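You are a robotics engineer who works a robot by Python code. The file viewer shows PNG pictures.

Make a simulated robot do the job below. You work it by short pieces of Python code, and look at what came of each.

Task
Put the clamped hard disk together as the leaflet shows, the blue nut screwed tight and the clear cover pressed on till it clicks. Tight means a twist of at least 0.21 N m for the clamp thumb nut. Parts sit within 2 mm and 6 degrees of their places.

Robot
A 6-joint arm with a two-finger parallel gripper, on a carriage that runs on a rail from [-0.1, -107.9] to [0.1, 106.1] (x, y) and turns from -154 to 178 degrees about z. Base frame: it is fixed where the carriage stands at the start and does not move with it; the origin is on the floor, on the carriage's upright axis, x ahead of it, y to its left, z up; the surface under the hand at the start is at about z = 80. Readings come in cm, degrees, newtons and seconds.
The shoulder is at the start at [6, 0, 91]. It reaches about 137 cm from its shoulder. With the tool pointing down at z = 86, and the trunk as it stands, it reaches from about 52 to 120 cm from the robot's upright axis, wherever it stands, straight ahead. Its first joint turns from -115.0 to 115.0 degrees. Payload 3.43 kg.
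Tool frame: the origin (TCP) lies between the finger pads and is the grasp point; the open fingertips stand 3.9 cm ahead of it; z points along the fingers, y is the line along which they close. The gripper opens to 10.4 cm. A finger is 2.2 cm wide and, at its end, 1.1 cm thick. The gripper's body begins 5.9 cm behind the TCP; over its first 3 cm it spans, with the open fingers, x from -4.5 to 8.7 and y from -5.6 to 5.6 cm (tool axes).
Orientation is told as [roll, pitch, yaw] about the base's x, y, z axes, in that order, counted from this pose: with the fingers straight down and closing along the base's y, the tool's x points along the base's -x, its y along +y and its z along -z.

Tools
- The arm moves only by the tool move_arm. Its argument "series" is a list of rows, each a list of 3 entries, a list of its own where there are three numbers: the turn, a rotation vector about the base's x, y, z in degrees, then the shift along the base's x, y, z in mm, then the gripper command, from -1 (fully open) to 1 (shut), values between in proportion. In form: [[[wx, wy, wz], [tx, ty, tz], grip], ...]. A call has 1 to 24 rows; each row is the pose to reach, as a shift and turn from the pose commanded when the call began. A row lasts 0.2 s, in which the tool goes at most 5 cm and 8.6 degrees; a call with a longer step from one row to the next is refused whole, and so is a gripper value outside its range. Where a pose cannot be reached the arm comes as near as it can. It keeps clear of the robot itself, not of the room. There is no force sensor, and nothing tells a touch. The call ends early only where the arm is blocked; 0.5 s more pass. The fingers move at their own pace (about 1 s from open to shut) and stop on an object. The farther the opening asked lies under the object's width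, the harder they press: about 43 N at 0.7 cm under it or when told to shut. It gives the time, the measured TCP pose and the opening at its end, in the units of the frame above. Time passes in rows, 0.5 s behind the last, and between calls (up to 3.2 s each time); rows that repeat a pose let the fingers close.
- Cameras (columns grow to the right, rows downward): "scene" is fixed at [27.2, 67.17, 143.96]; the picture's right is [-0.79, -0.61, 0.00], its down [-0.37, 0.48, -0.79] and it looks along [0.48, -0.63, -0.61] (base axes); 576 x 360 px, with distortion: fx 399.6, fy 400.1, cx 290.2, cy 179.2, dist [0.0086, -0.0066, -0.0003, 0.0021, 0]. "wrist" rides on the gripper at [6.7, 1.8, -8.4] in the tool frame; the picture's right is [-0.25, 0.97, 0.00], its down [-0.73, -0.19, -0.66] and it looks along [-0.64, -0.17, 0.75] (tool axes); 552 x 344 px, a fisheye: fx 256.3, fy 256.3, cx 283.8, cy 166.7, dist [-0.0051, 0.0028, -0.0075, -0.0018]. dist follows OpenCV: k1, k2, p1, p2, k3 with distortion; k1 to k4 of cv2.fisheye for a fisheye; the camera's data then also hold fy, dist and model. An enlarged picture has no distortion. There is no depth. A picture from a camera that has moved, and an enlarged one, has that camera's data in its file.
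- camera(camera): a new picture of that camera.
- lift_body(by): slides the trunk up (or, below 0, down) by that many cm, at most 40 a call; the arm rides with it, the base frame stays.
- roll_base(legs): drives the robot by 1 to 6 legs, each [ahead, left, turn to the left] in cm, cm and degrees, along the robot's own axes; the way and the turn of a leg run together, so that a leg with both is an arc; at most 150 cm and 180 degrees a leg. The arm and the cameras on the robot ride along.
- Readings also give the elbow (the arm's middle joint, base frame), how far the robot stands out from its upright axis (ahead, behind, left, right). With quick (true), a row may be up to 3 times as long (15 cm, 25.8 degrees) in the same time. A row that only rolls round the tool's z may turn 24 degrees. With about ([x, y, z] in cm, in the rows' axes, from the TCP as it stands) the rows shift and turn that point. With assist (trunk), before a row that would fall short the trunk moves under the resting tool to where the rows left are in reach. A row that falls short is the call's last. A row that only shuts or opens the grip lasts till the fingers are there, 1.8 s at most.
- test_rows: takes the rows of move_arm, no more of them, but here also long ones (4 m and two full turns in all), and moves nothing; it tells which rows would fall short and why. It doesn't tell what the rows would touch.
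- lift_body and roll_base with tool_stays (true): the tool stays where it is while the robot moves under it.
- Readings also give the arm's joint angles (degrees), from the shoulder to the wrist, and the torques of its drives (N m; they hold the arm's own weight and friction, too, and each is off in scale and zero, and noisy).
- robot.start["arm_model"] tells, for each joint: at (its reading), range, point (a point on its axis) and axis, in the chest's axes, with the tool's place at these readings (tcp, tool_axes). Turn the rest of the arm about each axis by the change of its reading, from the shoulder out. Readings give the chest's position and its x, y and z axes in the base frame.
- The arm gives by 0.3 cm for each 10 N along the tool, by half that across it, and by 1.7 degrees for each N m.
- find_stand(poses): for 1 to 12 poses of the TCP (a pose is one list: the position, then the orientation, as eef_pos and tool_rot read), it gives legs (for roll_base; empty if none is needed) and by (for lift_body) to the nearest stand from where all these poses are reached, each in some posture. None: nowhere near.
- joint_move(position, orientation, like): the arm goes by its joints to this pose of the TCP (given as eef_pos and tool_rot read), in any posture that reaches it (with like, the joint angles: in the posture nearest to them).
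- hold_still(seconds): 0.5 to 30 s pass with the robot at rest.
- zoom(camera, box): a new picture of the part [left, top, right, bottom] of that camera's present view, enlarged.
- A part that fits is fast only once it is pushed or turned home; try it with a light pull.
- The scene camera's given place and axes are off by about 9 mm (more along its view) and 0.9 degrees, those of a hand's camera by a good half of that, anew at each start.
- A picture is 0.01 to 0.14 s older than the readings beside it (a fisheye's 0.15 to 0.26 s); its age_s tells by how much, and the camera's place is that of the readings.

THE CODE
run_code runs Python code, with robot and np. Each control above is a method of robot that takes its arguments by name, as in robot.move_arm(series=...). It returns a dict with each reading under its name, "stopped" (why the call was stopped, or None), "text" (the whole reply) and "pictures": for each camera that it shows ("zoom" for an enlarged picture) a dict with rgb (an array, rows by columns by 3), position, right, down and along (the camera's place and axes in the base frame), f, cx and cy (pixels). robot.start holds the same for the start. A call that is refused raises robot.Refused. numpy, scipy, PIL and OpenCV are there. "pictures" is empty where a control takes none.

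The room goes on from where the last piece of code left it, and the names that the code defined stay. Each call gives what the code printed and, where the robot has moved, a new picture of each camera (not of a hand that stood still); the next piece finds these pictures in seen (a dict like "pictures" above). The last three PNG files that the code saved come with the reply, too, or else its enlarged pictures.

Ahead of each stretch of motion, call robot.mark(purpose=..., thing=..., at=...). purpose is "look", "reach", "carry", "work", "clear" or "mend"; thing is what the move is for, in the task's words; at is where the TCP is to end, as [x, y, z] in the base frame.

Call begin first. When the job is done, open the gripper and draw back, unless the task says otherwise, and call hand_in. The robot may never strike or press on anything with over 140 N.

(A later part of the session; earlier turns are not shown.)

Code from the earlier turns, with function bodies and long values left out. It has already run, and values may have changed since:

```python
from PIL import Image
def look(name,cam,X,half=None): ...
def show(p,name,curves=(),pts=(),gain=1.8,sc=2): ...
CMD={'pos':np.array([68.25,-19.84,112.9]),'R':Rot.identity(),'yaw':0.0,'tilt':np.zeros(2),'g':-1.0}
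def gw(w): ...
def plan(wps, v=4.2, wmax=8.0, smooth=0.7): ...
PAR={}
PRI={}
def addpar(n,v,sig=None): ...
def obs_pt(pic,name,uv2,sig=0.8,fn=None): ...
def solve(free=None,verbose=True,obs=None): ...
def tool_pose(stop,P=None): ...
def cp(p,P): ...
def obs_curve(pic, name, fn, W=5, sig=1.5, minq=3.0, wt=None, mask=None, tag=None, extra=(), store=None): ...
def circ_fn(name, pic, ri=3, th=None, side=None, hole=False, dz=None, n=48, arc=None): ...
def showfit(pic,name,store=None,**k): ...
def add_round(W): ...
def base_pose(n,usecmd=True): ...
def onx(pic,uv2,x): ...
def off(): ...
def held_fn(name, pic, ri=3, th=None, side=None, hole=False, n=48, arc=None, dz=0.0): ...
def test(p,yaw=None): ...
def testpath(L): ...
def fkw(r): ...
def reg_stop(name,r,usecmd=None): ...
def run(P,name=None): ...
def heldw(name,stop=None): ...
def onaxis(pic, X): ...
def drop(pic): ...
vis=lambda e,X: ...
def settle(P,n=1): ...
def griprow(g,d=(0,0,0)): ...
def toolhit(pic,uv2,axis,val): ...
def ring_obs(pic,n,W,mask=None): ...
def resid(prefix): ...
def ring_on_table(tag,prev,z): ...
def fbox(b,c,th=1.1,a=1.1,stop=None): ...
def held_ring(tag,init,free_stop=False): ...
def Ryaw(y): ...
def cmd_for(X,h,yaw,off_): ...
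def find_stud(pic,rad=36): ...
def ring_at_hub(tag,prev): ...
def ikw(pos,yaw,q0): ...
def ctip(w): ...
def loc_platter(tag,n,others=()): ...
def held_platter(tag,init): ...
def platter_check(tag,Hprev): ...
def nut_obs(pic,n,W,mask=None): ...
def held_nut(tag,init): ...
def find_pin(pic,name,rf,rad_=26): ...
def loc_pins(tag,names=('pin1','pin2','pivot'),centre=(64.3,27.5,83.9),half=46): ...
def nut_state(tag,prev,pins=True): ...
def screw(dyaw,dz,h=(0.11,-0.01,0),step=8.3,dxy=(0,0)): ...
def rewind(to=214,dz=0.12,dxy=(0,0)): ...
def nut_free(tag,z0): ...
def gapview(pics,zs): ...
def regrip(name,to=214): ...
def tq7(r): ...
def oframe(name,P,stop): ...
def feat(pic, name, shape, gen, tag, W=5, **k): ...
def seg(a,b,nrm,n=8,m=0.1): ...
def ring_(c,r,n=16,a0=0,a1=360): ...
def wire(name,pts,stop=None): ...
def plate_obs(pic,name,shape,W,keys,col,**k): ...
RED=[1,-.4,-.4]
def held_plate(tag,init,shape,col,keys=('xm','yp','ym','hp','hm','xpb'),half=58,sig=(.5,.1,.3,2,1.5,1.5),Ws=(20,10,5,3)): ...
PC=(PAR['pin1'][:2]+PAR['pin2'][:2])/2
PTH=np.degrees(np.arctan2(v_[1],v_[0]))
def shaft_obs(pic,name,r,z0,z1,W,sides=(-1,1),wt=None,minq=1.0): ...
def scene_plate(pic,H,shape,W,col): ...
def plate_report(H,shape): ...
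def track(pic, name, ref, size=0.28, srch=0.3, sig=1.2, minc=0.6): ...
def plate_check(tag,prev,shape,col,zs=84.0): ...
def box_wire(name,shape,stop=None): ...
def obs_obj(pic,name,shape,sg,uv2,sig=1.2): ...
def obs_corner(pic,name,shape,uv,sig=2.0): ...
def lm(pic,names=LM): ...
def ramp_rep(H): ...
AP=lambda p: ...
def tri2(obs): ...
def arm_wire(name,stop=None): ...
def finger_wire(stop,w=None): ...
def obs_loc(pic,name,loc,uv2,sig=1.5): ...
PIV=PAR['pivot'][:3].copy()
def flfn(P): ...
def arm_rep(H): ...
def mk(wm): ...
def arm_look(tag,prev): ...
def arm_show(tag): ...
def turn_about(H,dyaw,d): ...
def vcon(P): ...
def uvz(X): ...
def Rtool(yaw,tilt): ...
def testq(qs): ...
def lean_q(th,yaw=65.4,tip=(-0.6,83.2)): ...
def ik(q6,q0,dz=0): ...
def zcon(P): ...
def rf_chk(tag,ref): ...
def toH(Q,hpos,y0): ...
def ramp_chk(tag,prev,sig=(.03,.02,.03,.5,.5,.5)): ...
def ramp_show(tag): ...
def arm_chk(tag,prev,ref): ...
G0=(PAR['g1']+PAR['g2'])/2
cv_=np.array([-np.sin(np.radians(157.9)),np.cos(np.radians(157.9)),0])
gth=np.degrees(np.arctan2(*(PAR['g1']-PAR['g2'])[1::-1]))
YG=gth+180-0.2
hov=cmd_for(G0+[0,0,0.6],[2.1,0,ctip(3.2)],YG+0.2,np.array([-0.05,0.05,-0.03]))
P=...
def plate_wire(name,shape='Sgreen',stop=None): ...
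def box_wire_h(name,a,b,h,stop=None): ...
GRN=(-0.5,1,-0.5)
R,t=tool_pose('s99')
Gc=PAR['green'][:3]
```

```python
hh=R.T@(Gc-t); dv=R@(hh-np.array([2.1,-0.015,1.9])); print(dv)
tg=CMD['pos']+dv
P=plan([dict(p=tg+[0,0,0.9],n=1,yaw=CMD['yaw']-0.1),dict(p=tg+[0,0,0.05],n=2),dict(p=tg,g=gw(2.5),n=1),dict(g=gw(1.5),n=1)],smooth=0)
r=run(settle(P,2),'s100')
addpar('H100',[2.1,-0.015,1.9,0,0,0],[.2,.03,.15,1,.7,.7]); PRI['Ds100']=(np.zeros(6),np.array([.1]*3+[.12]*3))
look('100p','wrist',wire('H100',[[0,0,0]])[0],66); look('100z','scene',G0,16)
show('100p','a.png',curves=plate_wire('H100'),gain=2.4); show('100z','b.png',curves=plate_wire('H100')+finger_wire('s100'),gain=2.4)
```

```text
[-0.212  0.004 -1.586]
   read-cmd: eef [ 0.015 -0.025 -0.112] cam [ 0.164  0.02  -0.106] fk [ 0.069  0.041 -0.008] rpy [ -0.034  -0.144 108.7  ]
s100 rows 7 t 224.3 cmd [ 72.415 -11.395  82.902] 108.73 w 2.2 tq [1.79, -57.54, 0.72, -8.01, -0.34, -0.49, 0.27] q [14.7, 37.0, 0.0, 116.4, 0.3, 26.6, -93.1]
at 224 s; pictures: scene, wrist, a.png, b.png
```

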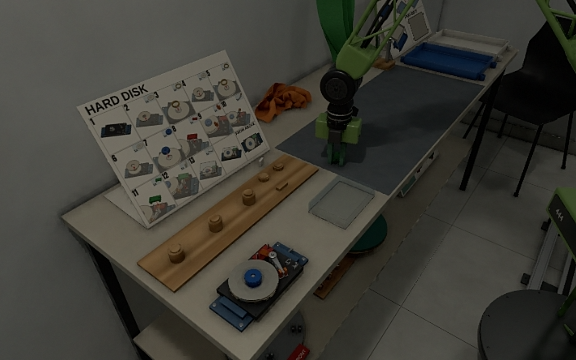

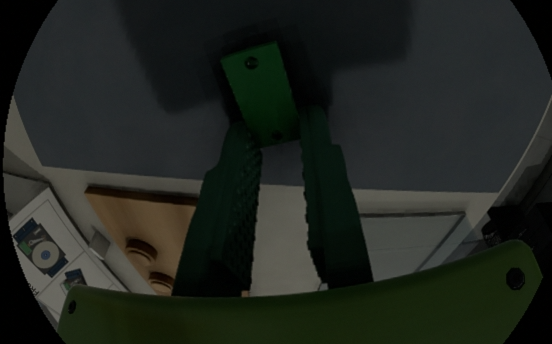

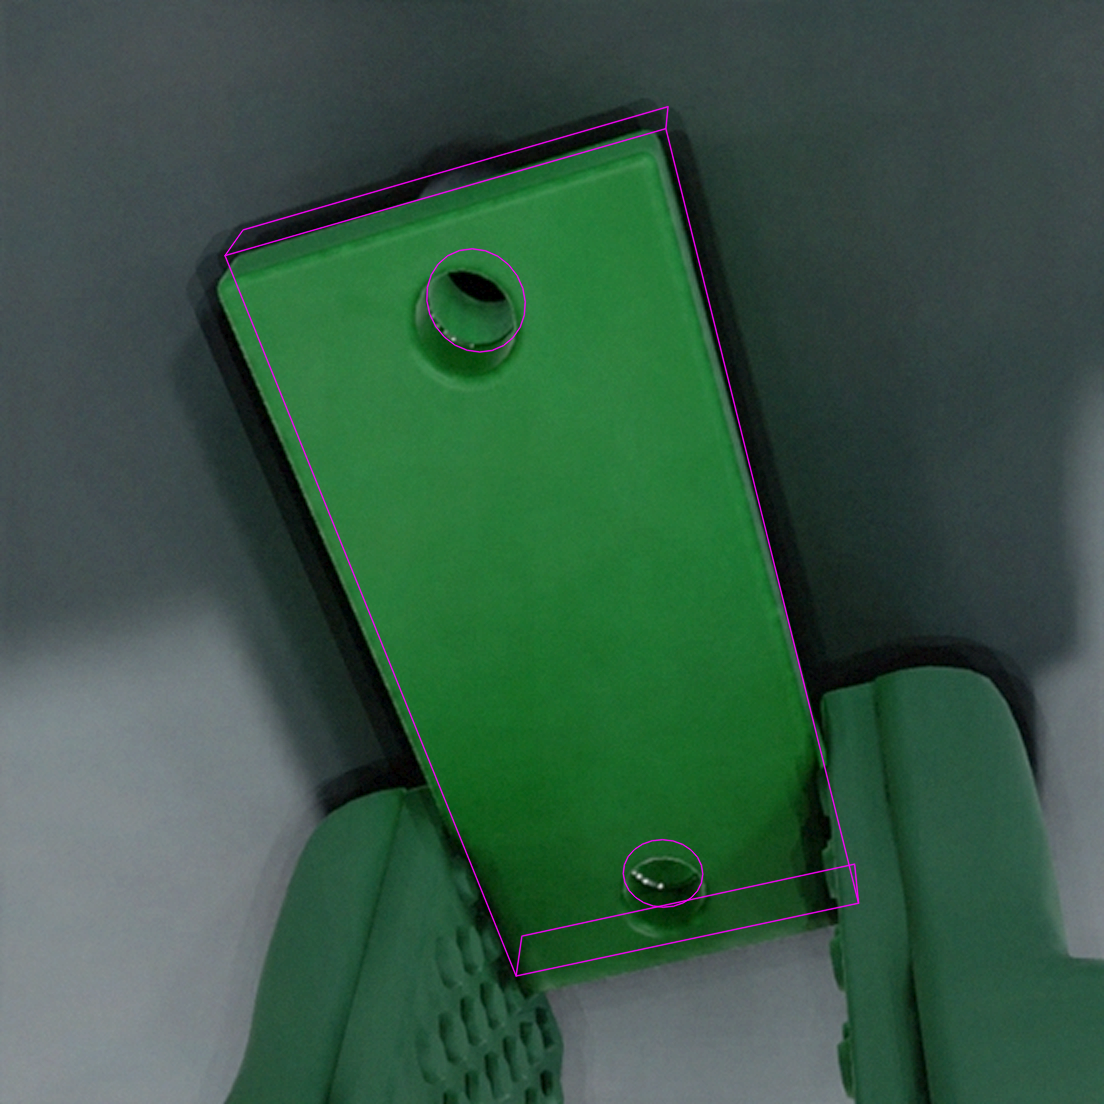

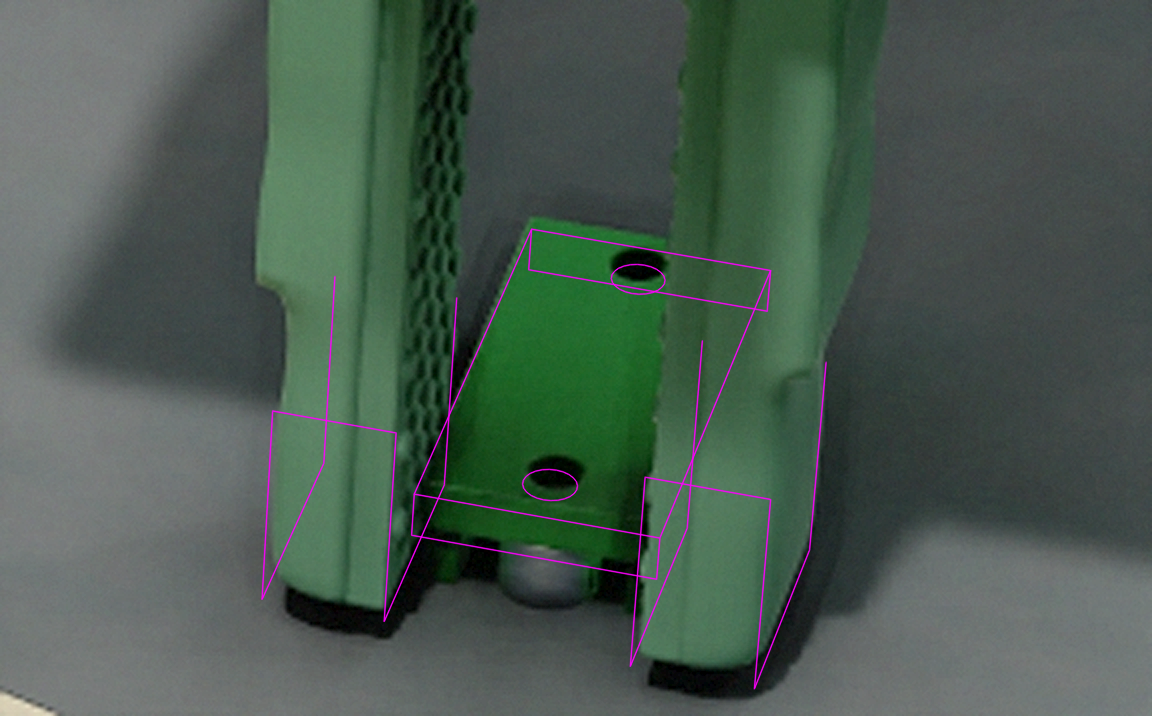

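```python
for loc,uv in [((2.2,1.1,0),(218,289)),((2.2,-1.1,0),(655,151)),((-2.2,1.1,0),(528,994)),((1.7,0,0),(467,325)),((-1.7,0,0),(665,896))]: obs_loc('100p','H100',loc,uv,2)
for loc,uv in [((1.7,0,0),(638,265)),((-1.7,0,0),(555,472)),((2.2,1.1,0),(533,218))]: obs_loc('100z','H100',loc,uv,1.2)
solve(free=['H100','Ds100']); print(wire('H100',[[1.7,0,0],[-1.7,0,0]]),off())
show('100p','a.png',curves=plate_wire('H100'),gain=2.4)
YP=PTH-180+PAR['H100'][3]*0-0.2
tgt=cmd_for([PC[0],PC[1],83.81+0.4+1.16],PAR['H100'],YP+0.2,np.array([-0.1,0.08,-0.08])); print(tgt,YP,PTH,PC)
P=plan([dict(d=[0,0.4,2.6],v=1.6),dict(d=[-0.4,2.2,2.4],yaw=95,v=3),dict(p=tgt+[0.2,-0.8,1.6],yaw=YP+2),dict(p=tgt+[0,0,0.8],yaw=YP,v=1),dict(p=tgt,v=0.7)],wmax=8.3)
print(np.round(P[:,:4],2)); print(test(tgt,YP+90), test(tgt,YP+60))
```

```text
H100 [ 2.023 -0.033  1.787  0.979 -0.207 -0.038] +- [0.016 0.013 0.044 0.237 0.624 0.375]
Ds100 [-0.031 -0.059  0.047  0.     0.007 -0.033] +- [0.044 0.077 0.068 0.119 0.119 0.117]
rms 0.67 bad []
[[ 73.717 -14.945  81.085]
 [ 72.574 -11.743  81.092]] [ 0.052 -0.047 -0.021]
[66.033 25.296 87.237] -90.01700971515268 90.18299028484732 [65.893 27.399]
[[ 72.41 -11.33  83.3  108.73]
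 [ 72.4  -11.1   84.47 108.35]
 [ 72.31 -10.43  85.96 104.99]
 [ 72.09  -9.22  87.25  97.79]
 [ 71.84  -7.81  87.86  89.6 ]
 [ 71.59  -6.32  87.97  81.41]
 [ 71.33  -4.83  88.01  73.22]
 [ 71.07  -3.34  88.05  65.02]
 [ 70.81  -1.85  88.1   56.83]
 [ 70.55  -0.36  88.14  48.64]
 [ 70.29   1.13  88.18  40.44]
 [ 70.03   2.62  88.22  32.25]
 [ 69.77   4.11  88.26  24.06]
 [ 69.51   5.6   88.31  15.86]
 [ 69.26   7.09  88.35   7.67]
 [ 69.     8.58  88.39  -0.52]
 [ 68.74  10.07  88.43  -8.72]
 [ 68.48  11.56  88.47 -16.91]
 [ 68.22  13.05  88.52 -25.1 ]
 [ 67.96  14.54  88.56 -33.3 ]
 [ 67.7   16.03  88.6  -41.49]
 [ 67.44  17.52  88.64 -49.68]
 [ 67.18  19.01  88.68 -57.88]
 [ 66.93  20.5   88.72 -66.07]
 [ 66.67  21.99  88.77 -74.27]
 [ 66.41  23.45  88.78 -82.17]
 [ 66.19  24.6   88.52 -87.71]
 [ 66.06  25.17  87.93 -89.69]
 [ 66.03  25.29  87.41 -90.01]
 [ 66.03  25.3   87.24 -90.02]]
every row is in reach every row is in reach
at 224 s; pictures: scene, wrist, a.png
```

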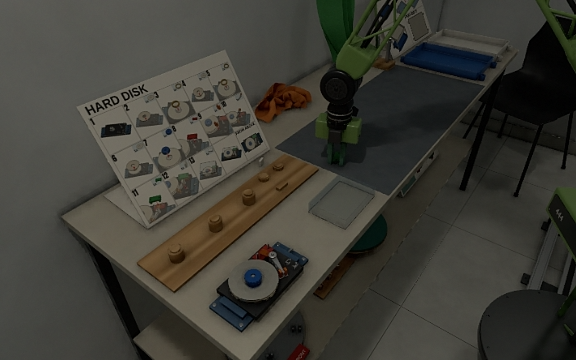

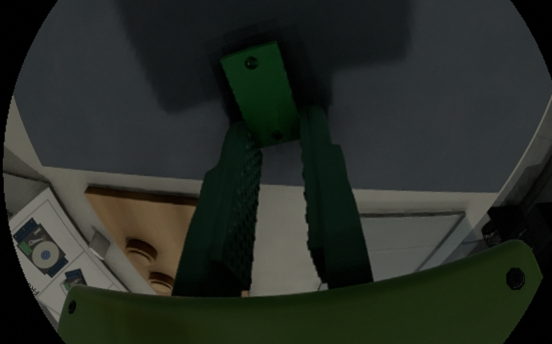

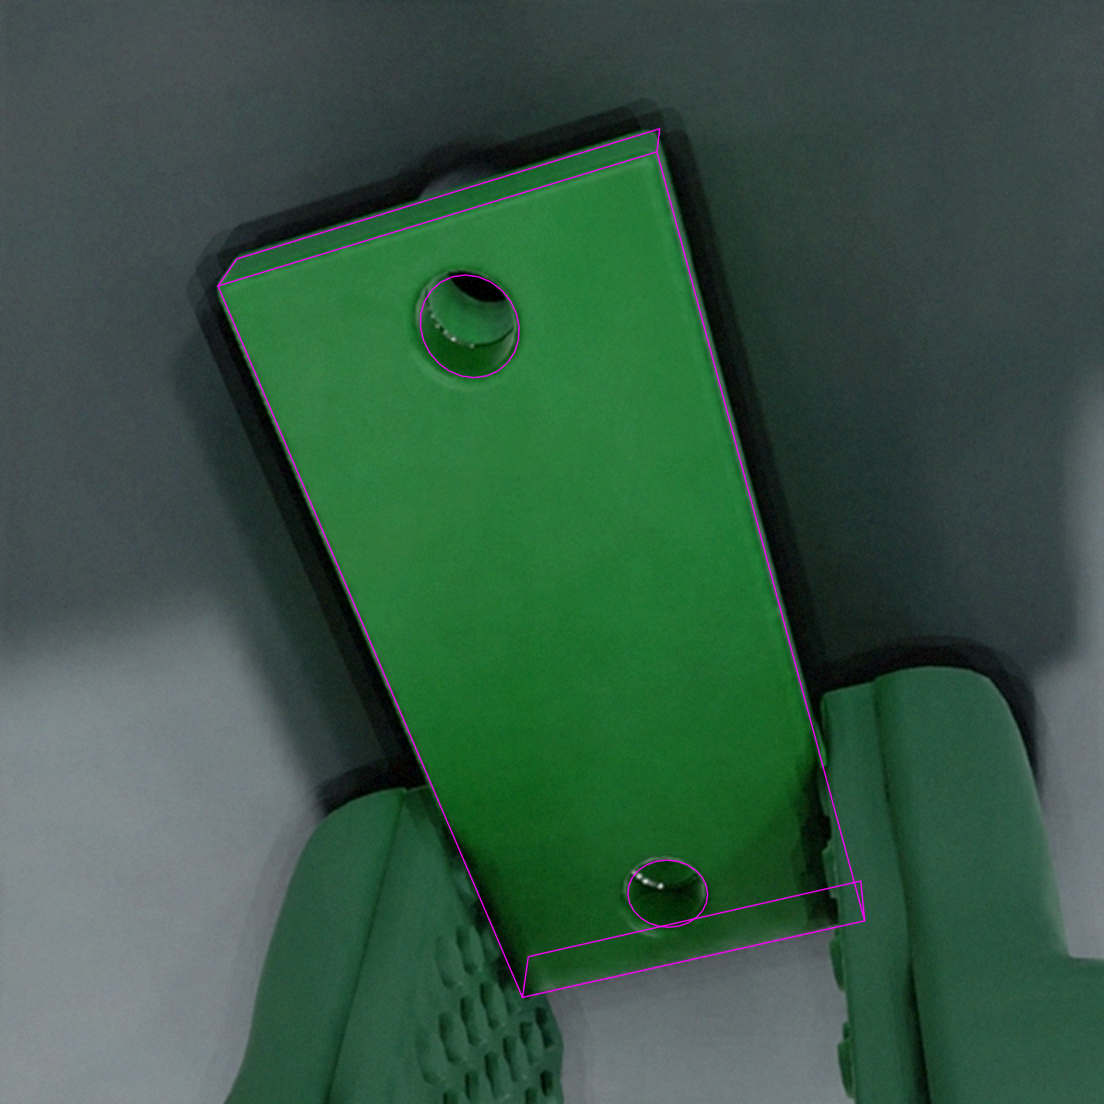

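```python
YP=-90.8
tgt=cmd_for([PC[0],PC[1],83.81+0.4+1.16],PAR['H100'],YP+0.2,np.array([-0.1,0.08,-0.08]))
robot.mark(purpose='carry',thing='green magnet',at=[float(x) for x in tgt-[0,0,1.9]])
P=plan([dict(d=[0,0.4,2.6],v=1.6),dict(d=[-0.4,2.2,2.4],yaw=95,v=3),dict(p=tgt+[0.2,-0.8,1.6],yaw=YP+2),dict(p=tgt+[0,0,0.8],yaw=YP,v=1),dict(p=tgt,v=0.7)],wmax=8.3)
r=run(P[:22],'s101a')
if r['ok']:
    r=run(settle(P[22:],2),'s101')
    def gr_look(tag,prev,sig=(.03,.02,.03,.5,.6,.6)):
        H='H'+tag; addpar(H,PAR['H'+prev],sig); PRI['Ds'+tag]=(np.zeros(6),np.array([.1]*3+[.15]*3))
        look(tag+'p','wrist',wire(H,[[0,0,0]])[0],66); look(tag+'w','wrist',[62,27.6,83.0],90); look(tag+'z','scene',[65.7,27.6,84.2],22)
    gr_look('101','100')
    show('101p','a.png',curves=plate_wire('H101'),pts=lm('101p'),gain=2.4); show('101w','b.png',pts=lm('101w'),gain=2.2); show('101z','c.png',curves=plate_wire('H101'),pts=lm('101z'),gain=2.4)
```

```text
read-cmd: eef [-0.083 -0.047 -0.251] cam [-0.244  0.035 -0.249] fk [-0.144  0.033 -0.01 ] rpy [  0.106  -0.341 -50.17 ]
s101a rows 22 t 229.2 cmd [67.423 17.517 88.641] -50.27 w 2.2 tq [1.24, -61.66, 1.02, -10.55, -0.1, -0.6, 0.12] q [-7.3, 37.7, 0.0, 103.2, -0.5, 39.0, 88.3]
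   read-cmd: eef [-0.055  0.054 -0.027] cam [-0.072  0.07   0.068] fk [-0.07   0.088  0.223] rpy [ -0.027  -0.17  -90.697]
s101 rows 10 t 231.2 cmd [66.005 25.296 87.237] -90.8 w 2.2 tq [1.72, -65.49, 1.16, -11.08, -0.16, -0.48, 0.06] q [-12.1, 40.8, 0.0, 97.7, -0.1, 41.6, 133.4]
at 231 s; pictures: scene, wrist, a.png, b.png, c.png
```

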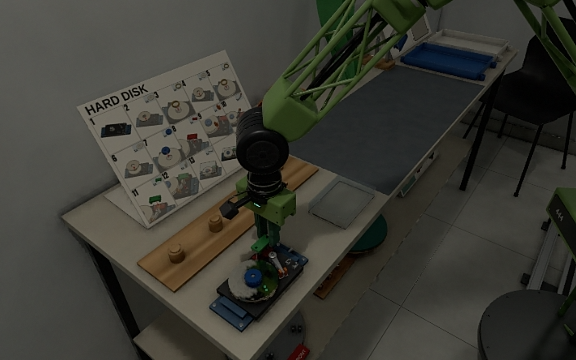

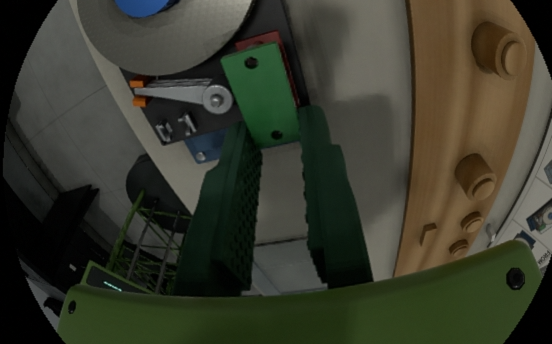

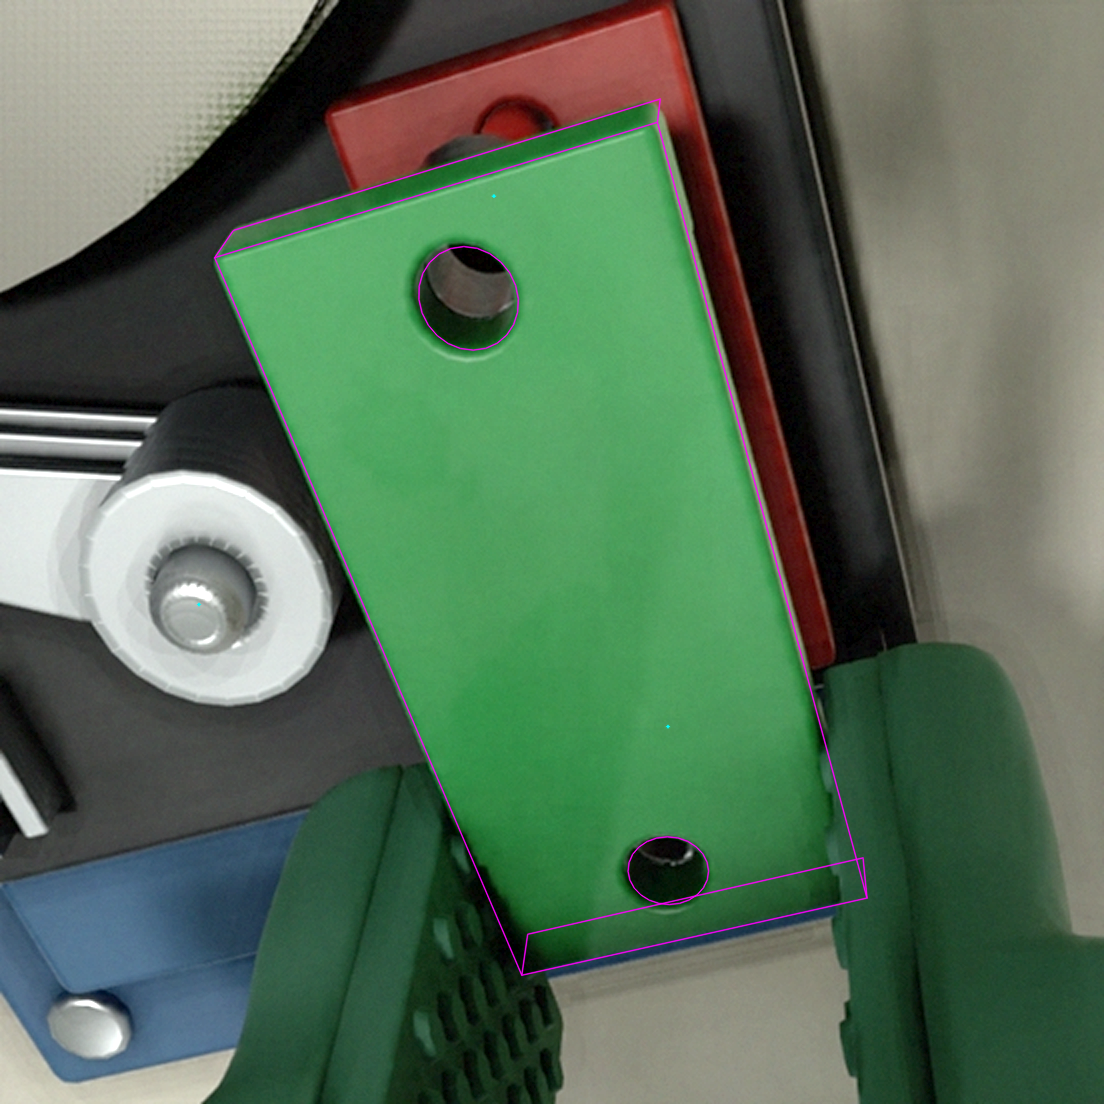

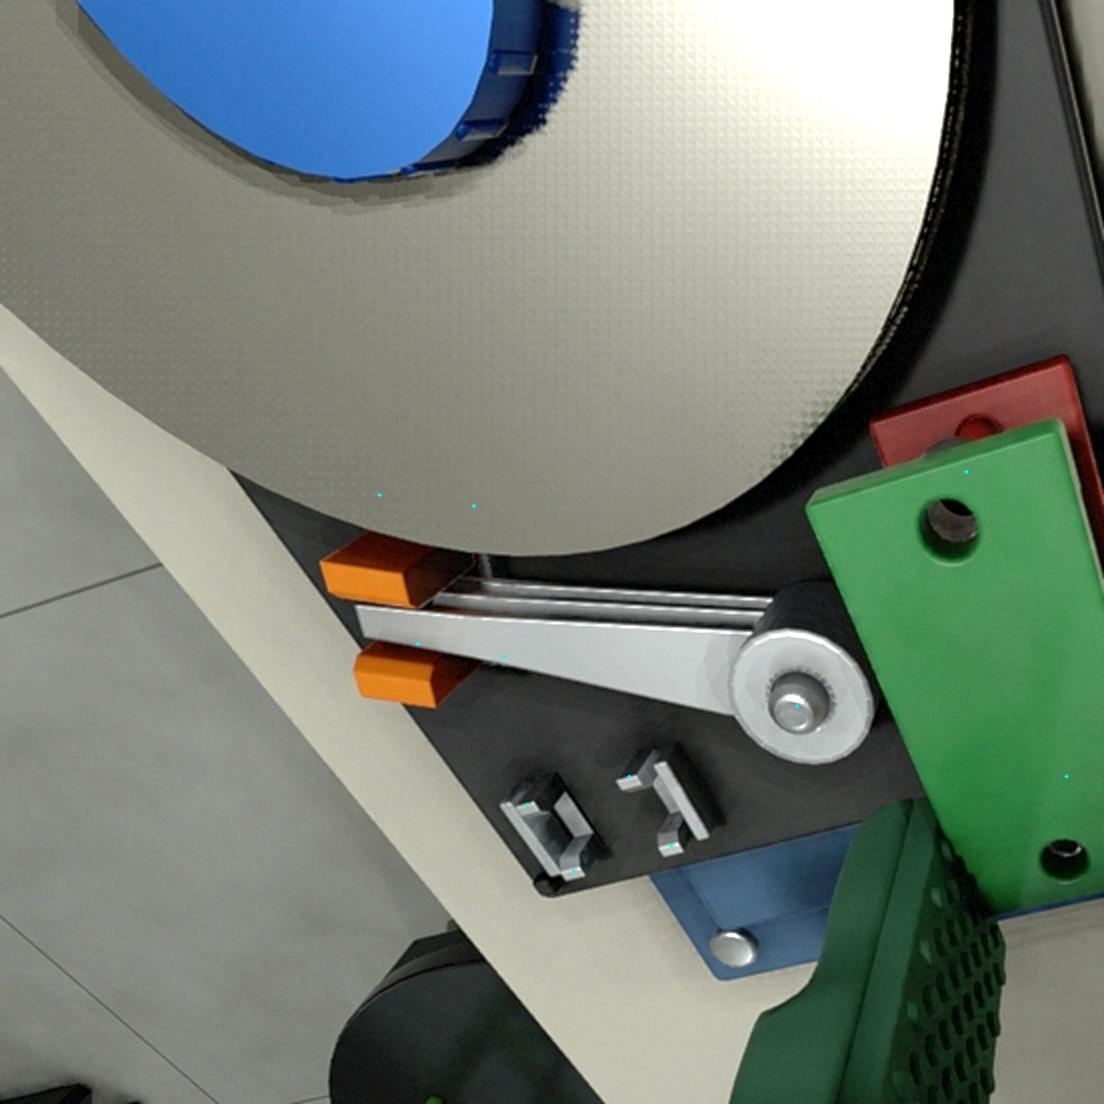

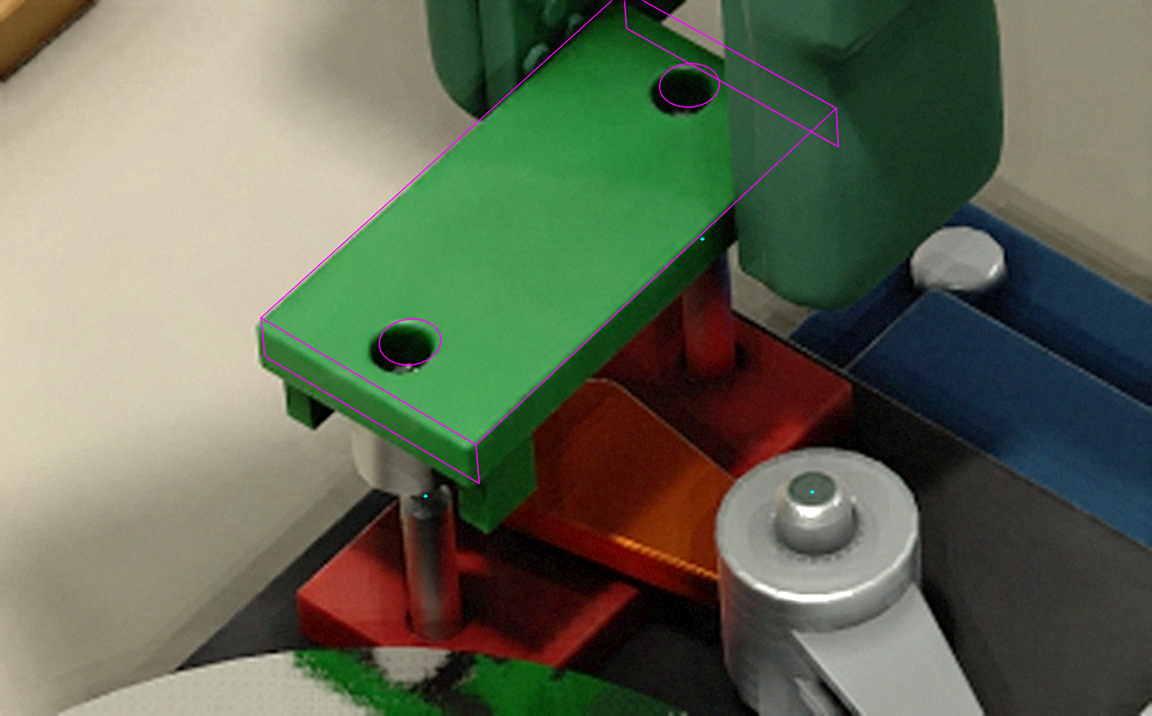

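```python
print(RED)
for n,uv in dict(pivot=(794,713),fB=(626,782),fA=(671,850),fD=(525,809),fC=(573,876)).items(): obs_pt('101w',n,uv,1.5)
obs_pt('101p','pivot',(190,618),2)
def gr_fit(tag):
    H='H'+tag; G1=np.array([0,1.,0])
    for W in (8,4,3):
        plate_obs(tag+'p',H,'Sgreen',W,['ym','yp','xpb'],GRN,minq=2)
        plate_obs(tag+'p',H,'Sgreen',W,['hp','hm'],G1,minq=2)
        plate_obs(tag+'z',H,'Sgreen',W,['hp','hm'],G1,minq=2)
        feat(tag+'z',H,'Sgreen',lambda s:seg([-0.5,-s[1],0],[s[0],-s[1],0],[0,-1,0],10),'e2',W,wt=-np.array(GRN))
        obs_curve(tag+'w','P3',circ_fn('P3',tag+'w',side='far',n=72),min(W,4),mask=lambda e,X:(e[:,1]>215)&(e[:,0]>130)&(e[:,0]<400))
        solve(free=['Ds'+tag,H],verbose=W==3)
    X=wire(H,[[-1.7,0,-1.16],[1.7,0,-1.16]]); print('g2-pin1',X[0]-PAR['pin1'],'g1-pin2',X[1]-PAR['pin2'],'off',off())
    a=showfit(tag+'p',None,sc=1,gain=2.4); b=showfit(tag+'w',None,sc=1,gain=2.2); Image.fromarray(np.hstack([a,b])).save('a.png'); showfit(tag+'z','b.png',gain=2.4); return X
obs_loc('101z','H101',(1.7,0,0),(403,347),1.5); obs_loc('101z','H101',(-1.7,0,0),(684,92),1.5)
solve(free=['Ds101','H101'],verbose=False)
X=gr_fit('101')
```

```text
[1, -0.4, -0.4]
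Ds101 [ 0.041  0.053 -0.05  -0.005  0.015 -0.063] +- [0.014 0.013 0.021 0.136 0.131 0.098]
H101 [ 2.031 -0.048  1.787  0.938 -0.028  0.083] +- [0.006 0.005 0.017 0.136 0.473 0.252]
rms 0.53 bad []
g2-pin1 [0.063 0.046 0.526] g1-pin2 [0.064 0.036 0.51 ] off [-0.025  0.123  0.045]
at 231 s; pictures: a.png, b.png
```

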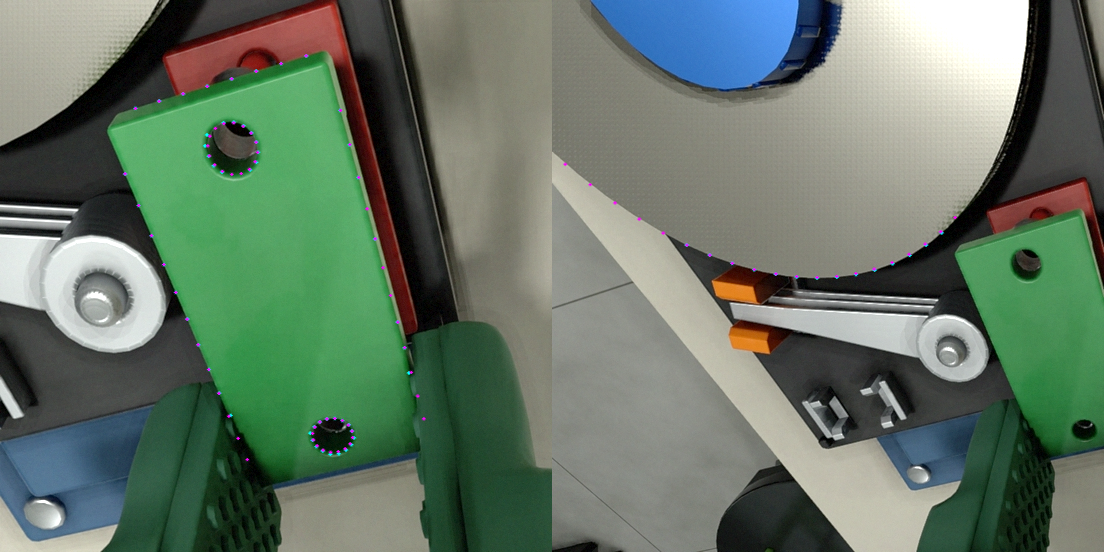

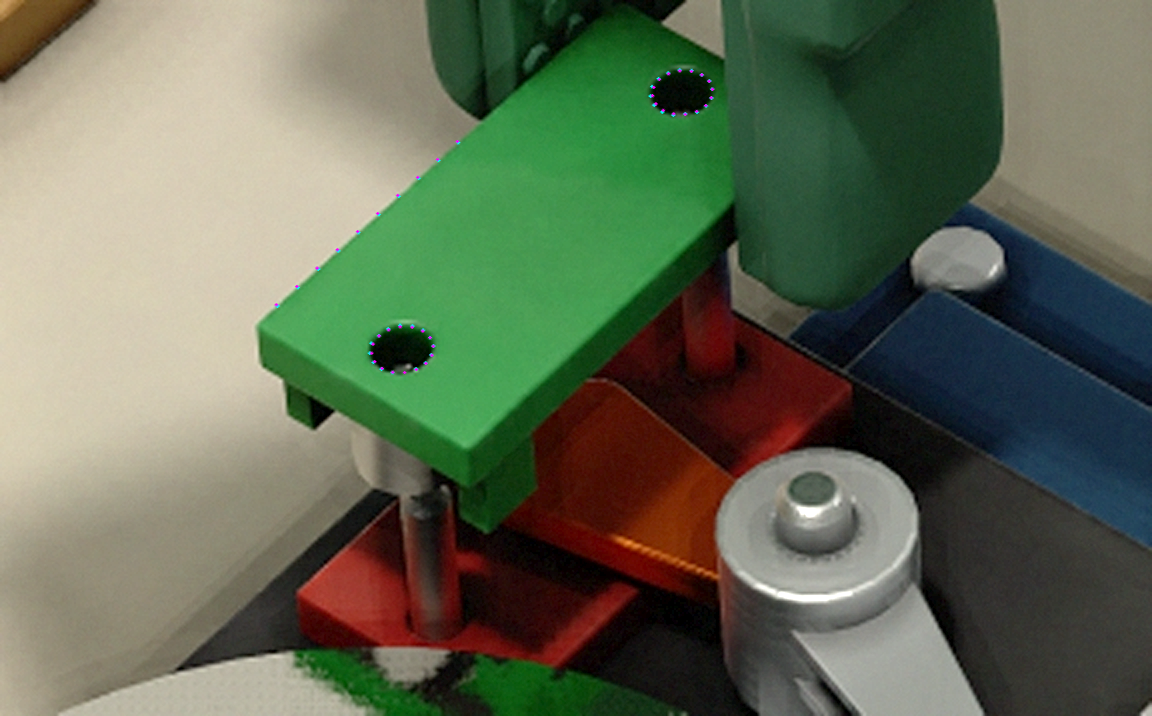

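```python
def gr_chk(tag,prev,ref='101'):
    gr_look(tag,prev,(.015,.015,.02,.3,.5,.5)); print([track(tag+'w',n,ref+'w') for n in ('fA','fB','fC','fD','pivot')]); solve(free=['Ds'+tag],verbose=False); return gr_fit(tag)
r=run(settle(plan([dict(d=[-0.05,-0.04,-0.38],n=2)],smooth=0),2),'s102'); X=gr_chk('102','101')
```

```text
read-cmd: eef [-0.175 -0.126  0.003] cam [-0.062 -0.028 -0.033] fk [-0.097  0.058  0.138] rpy [ -0.038  -0.162 -90.682]
s102 rows 4 t 232.1 cmd [65.955 25.256 86.857] -90.8 w 2.2 tq [1.17, -66.04, 0.72, -10.55, -0.12, -0.56, 0.03] q [-12.1, 41.0, 0.0, 98.0, -0.1, 41.1, 133.4]
[1.0, 1.0, 0.99, 0.99, 0.99]
Ds102 [ 0.023  0.118 -0.052 -0.024  0.078  0.105] +- [0.013 0.011 0.018 0.134 0.128 0.093]
H102 [ 2.032 -0.049  1.791  0.933  0.049  0.125] +- [0.005 0.004 0.014 0.129 0.411 0.243]
rms 0.49 bad []
g2-pin1 [-0.057 -0.032  0.089] g1-pin2 [-0.068 -0.042  0.069] off [-0.088  0.086 -0.009]
at 232 s; pictures: scene, wrist, a.png, b.png
```

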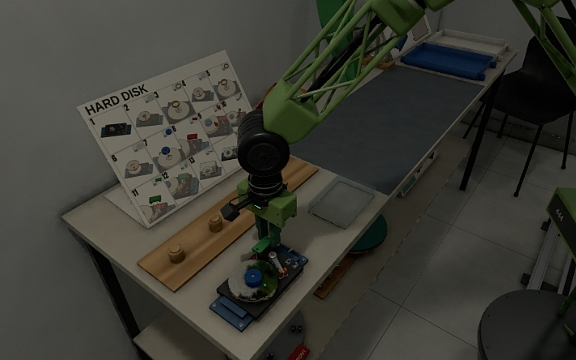

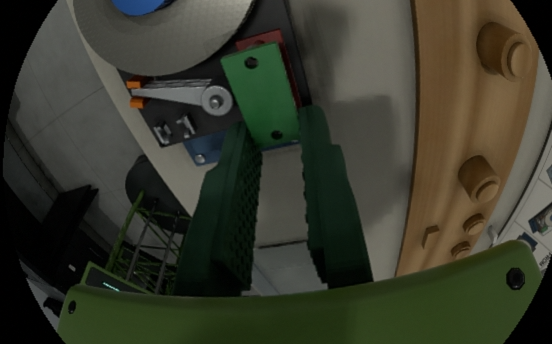

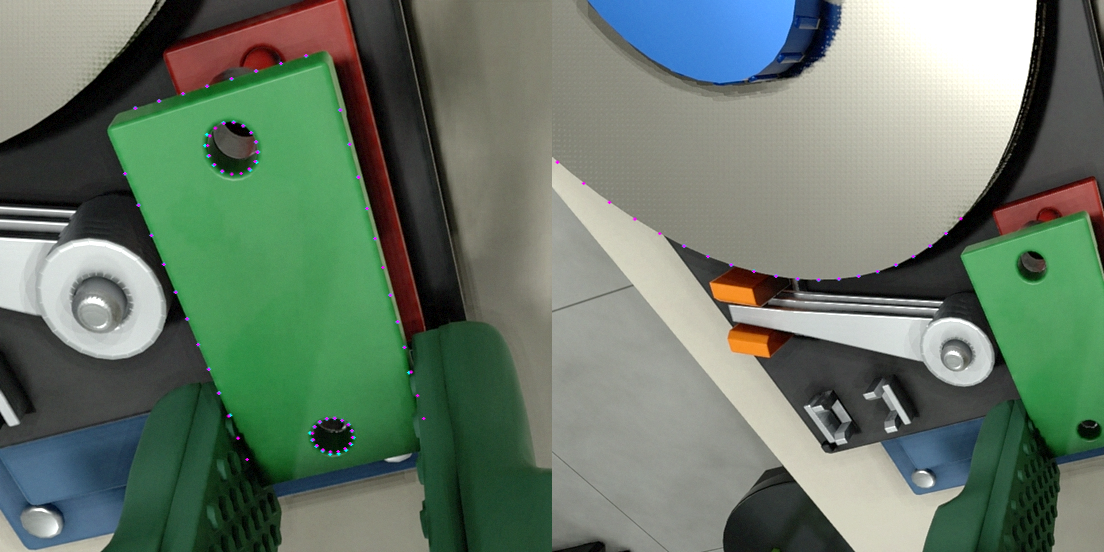

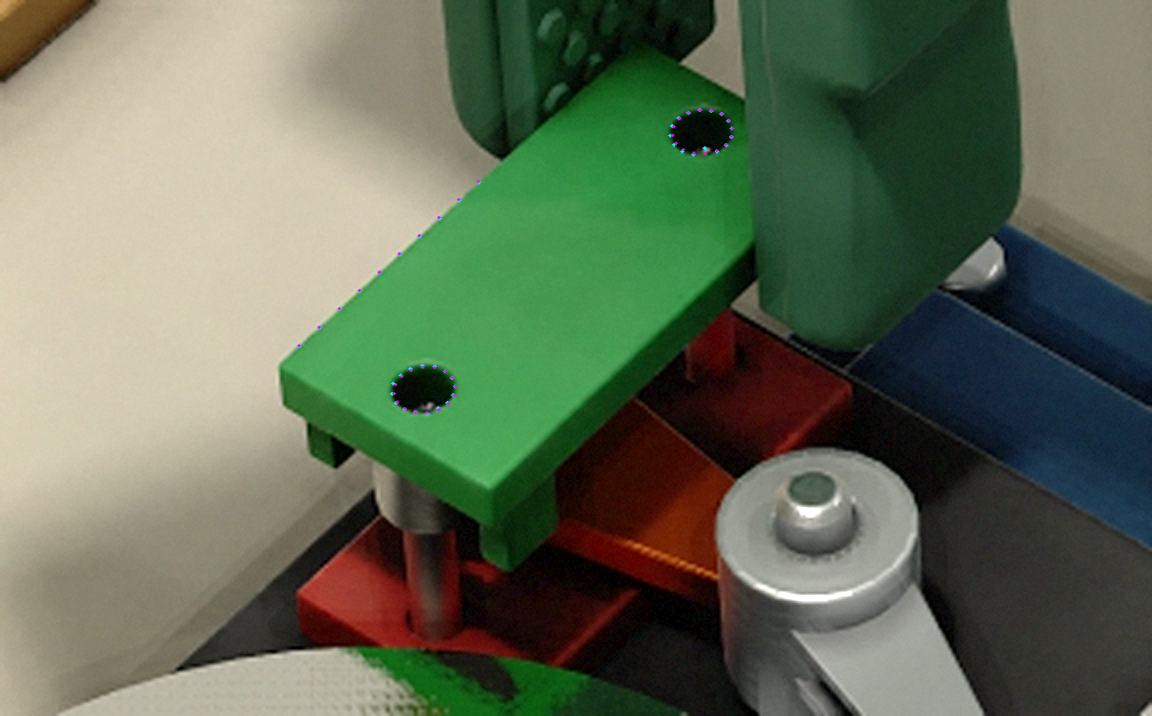

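```python
r=run(settle(plan([dict(d=[0.05,0.03,0.0]),dict(d=[0,0,-0.28],n=2)],smooth=0),2),'s103'); X=gr_chk('103','102')
```

```text
read-cmd: eef [-0.185  0.024 -0.137] cam [-0.219  0.124 -0.139] fk [-0.171  0.114 -0.014] rpy [ -0.031  -0.256 -90.693]
s103 rows 5 t 233.2 cmd [66.005 25.286 86.577] -90.8 w 2.2 tq [0.87, -65.66, 1.45, -11.03, 0.14, -0.73, 0.18] q [-12.2, 41.3, 0.0, 98.0, -0.3, 40.9, 133.6]
[0.99, 0.99, 0.97, 1.0, 0.99]
Ds103 [ 0.088  0.042  0.007 -0.002 -0.038 -0.056] +- [0.012 0.012 0.018 0.136 0.129 0.098]
H103 [ 2.03  -0.049  1.789  0.92   0.086  0.175] +- [0.005 0.004 0.014 0.13  0.415 0.259]
rms 0.46 bad []
g2-pin1 [-0.017  0.034 -0.261] g1-pin2 [-0.016  0.024 -0.288] off [-0.104  0.129 -0.083]
at 233 s; pictures: scene, wrist, a.png, b.png
```

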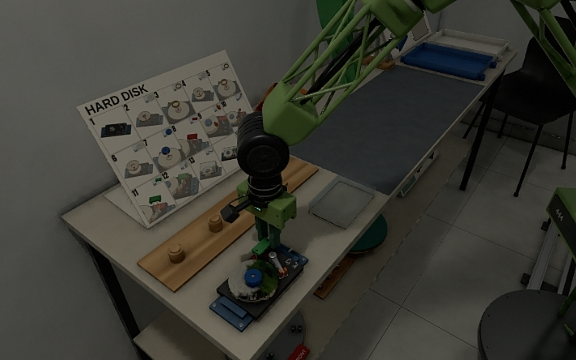

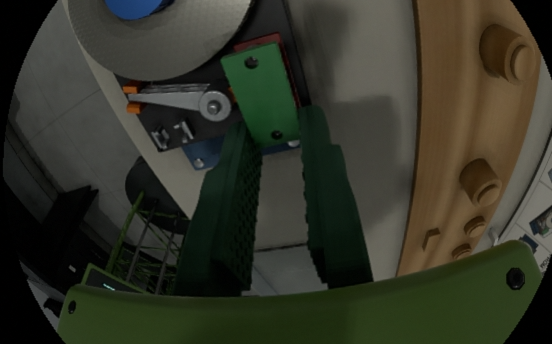

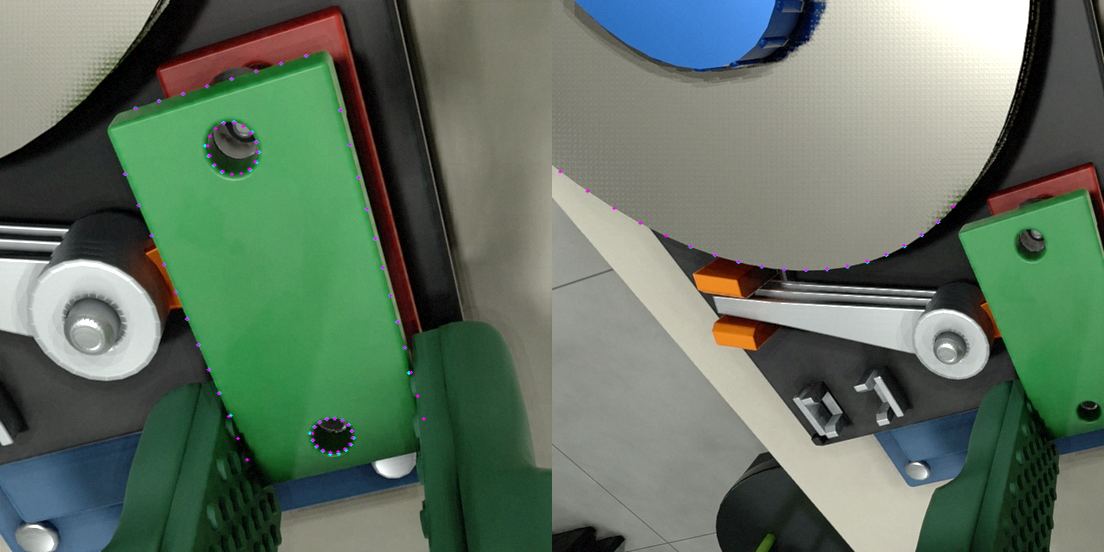

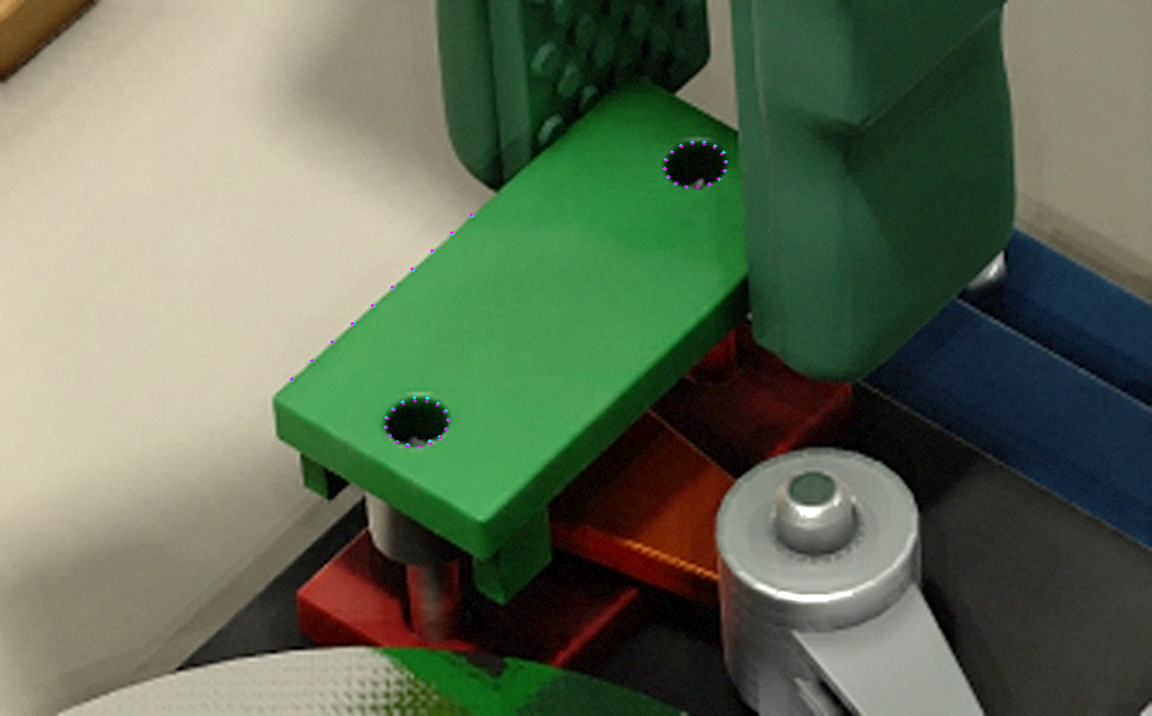

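```python
r=run(settle(plan([dict(d=[0.012,-0.028,-0.75],n=3)],smooth=0),2),'s104'); X=gr_chk('104','103','103')
F=finger_wire('s104'); print([round(float(np.linalg.norm(f[:,:2]-PIV[:2],axis=1).min()-0.8),2) for f in F],F[0][1,2])
```

```text
read-cmd: eef [-0.117 -0.048 -0.237] cam [-0.124  0.03  -0.051] fk [-0.069  0.105  0.11 ] rpy [ -0.095  -0.2   -90.666]
s104 rows 5 t 234.3 cmd [66.017 25.258 85.827] -90.8 w 2.2 tq [0.53, -64.66, 1.46, -11.29, 0.14, -0.9, 0.12] q [-12.1, 41.7, 0.0, 98.1, -0.2, 40.4, 133.4]
[0.99, 1.0, 0.98, 0.99, 0.99]
Ds104 [ 0.03   0.123 -0.019 -0.04   0.004 -0.003] +- [0.012 0.011 0.017 0.136 0.129 0.097]
H104 [ 2.03  -0.051  1.793  0.94   0.127  0.293] +- [0.005 0.004 0.014 0.128 0.418 0.259]
rms 0.43 bad []
g2-pin1 [ 0.018  0.028 -1.001] g1-pin2 [ 0.013  0.018 -1.034] off [-0.073  0.152 -0.072]
[3.01, 0.15] 83.15764082053276
at 234 s; pictures: scene, wrist, a.png, b.png
```

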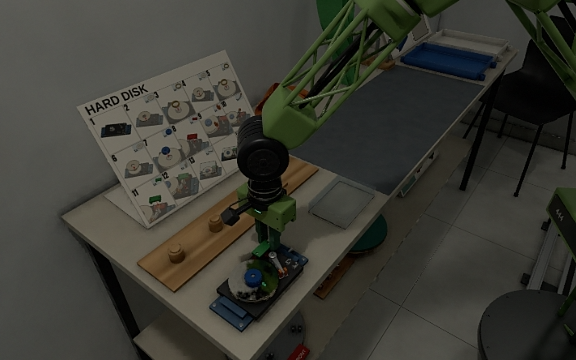

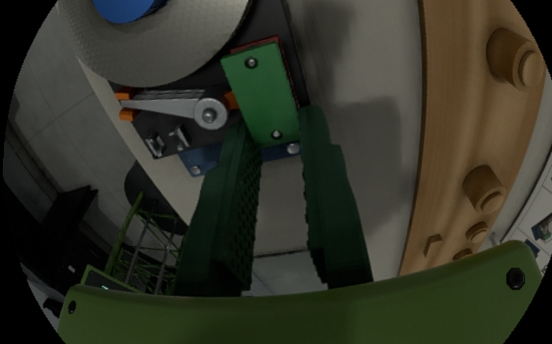

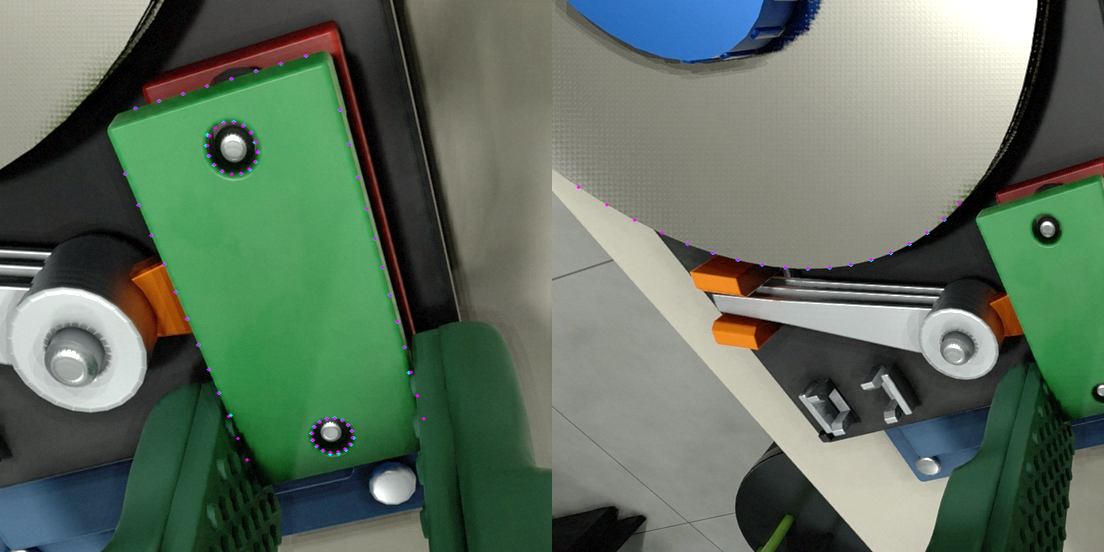

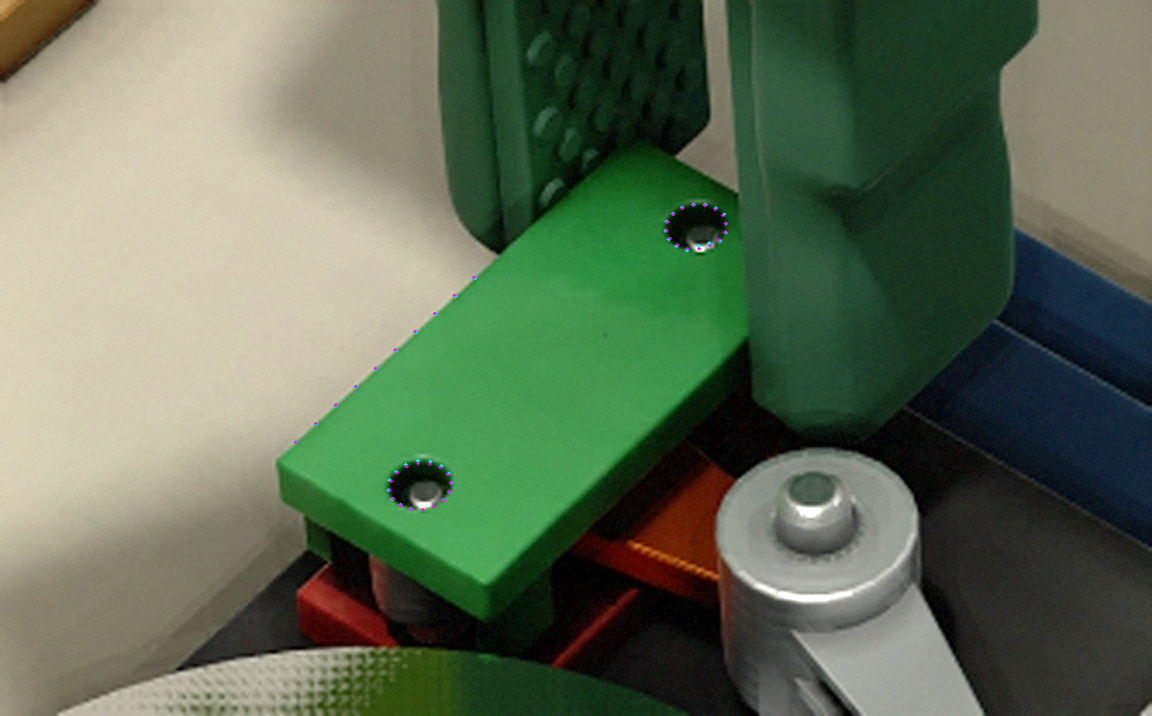

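```python
r=run(settle(plan([dict(d=[-0.01,-0.02,-0.8],n=3)],smooth=0),2),'s105'); X=gr_chk('105','104','104')
print(wire('H105',[[1.7,0,0],[-1.7,0,0]]))
FIL=np.array([88.2,1.5,81.0]); look('105f','scene',FIL,14); show('105f','c.png',gain=2.2)
```

```text
read-cmd: eef [-0.077  0.082  0.263] cam [-0.113  0.027  0.293] fk [-0.157  0.135  0.332] rpy [ -0.048  -0.008 -90.574]
s105 rows 5 t 235.4 cmd [66.007 25.238 85.027] -90.8 w 2.2 tq [3.73, -59.51, 2.01, -8.33, -0.48, -0.68, 0.18] q [-12.1, 42.0, 0.0, 98.4, 0.0, 39.7, 133.1]
[0.99, 1.0, 0.99, 0.99, 0.99]
Ds105 [ 0.058  0.079 -0.026 -0.006 -0.023 -0.021] +- [0.012 0.012 0.017 0.137 0.13  0.102]
H105 [ 2.028 -0.051  1.799  0.953  0.141  0.077] +- [0.005 0.005 0.015 0.152 0.418 0.3  ]
rms 0.72 bad [(('105p', 'H105hp'), 2.0)]
g2-pin1 [ 0.028  0.03  -1.464] g1-pin2 [ 0.018  0.02  -1.47 ] off [-0.057  0.161  0.276]
[[65.909 29.126 83.501]
 [65.93  25.726 83.507]]
at 235 s; pictures: scene, wrist, a.png, b.png, c.png
```

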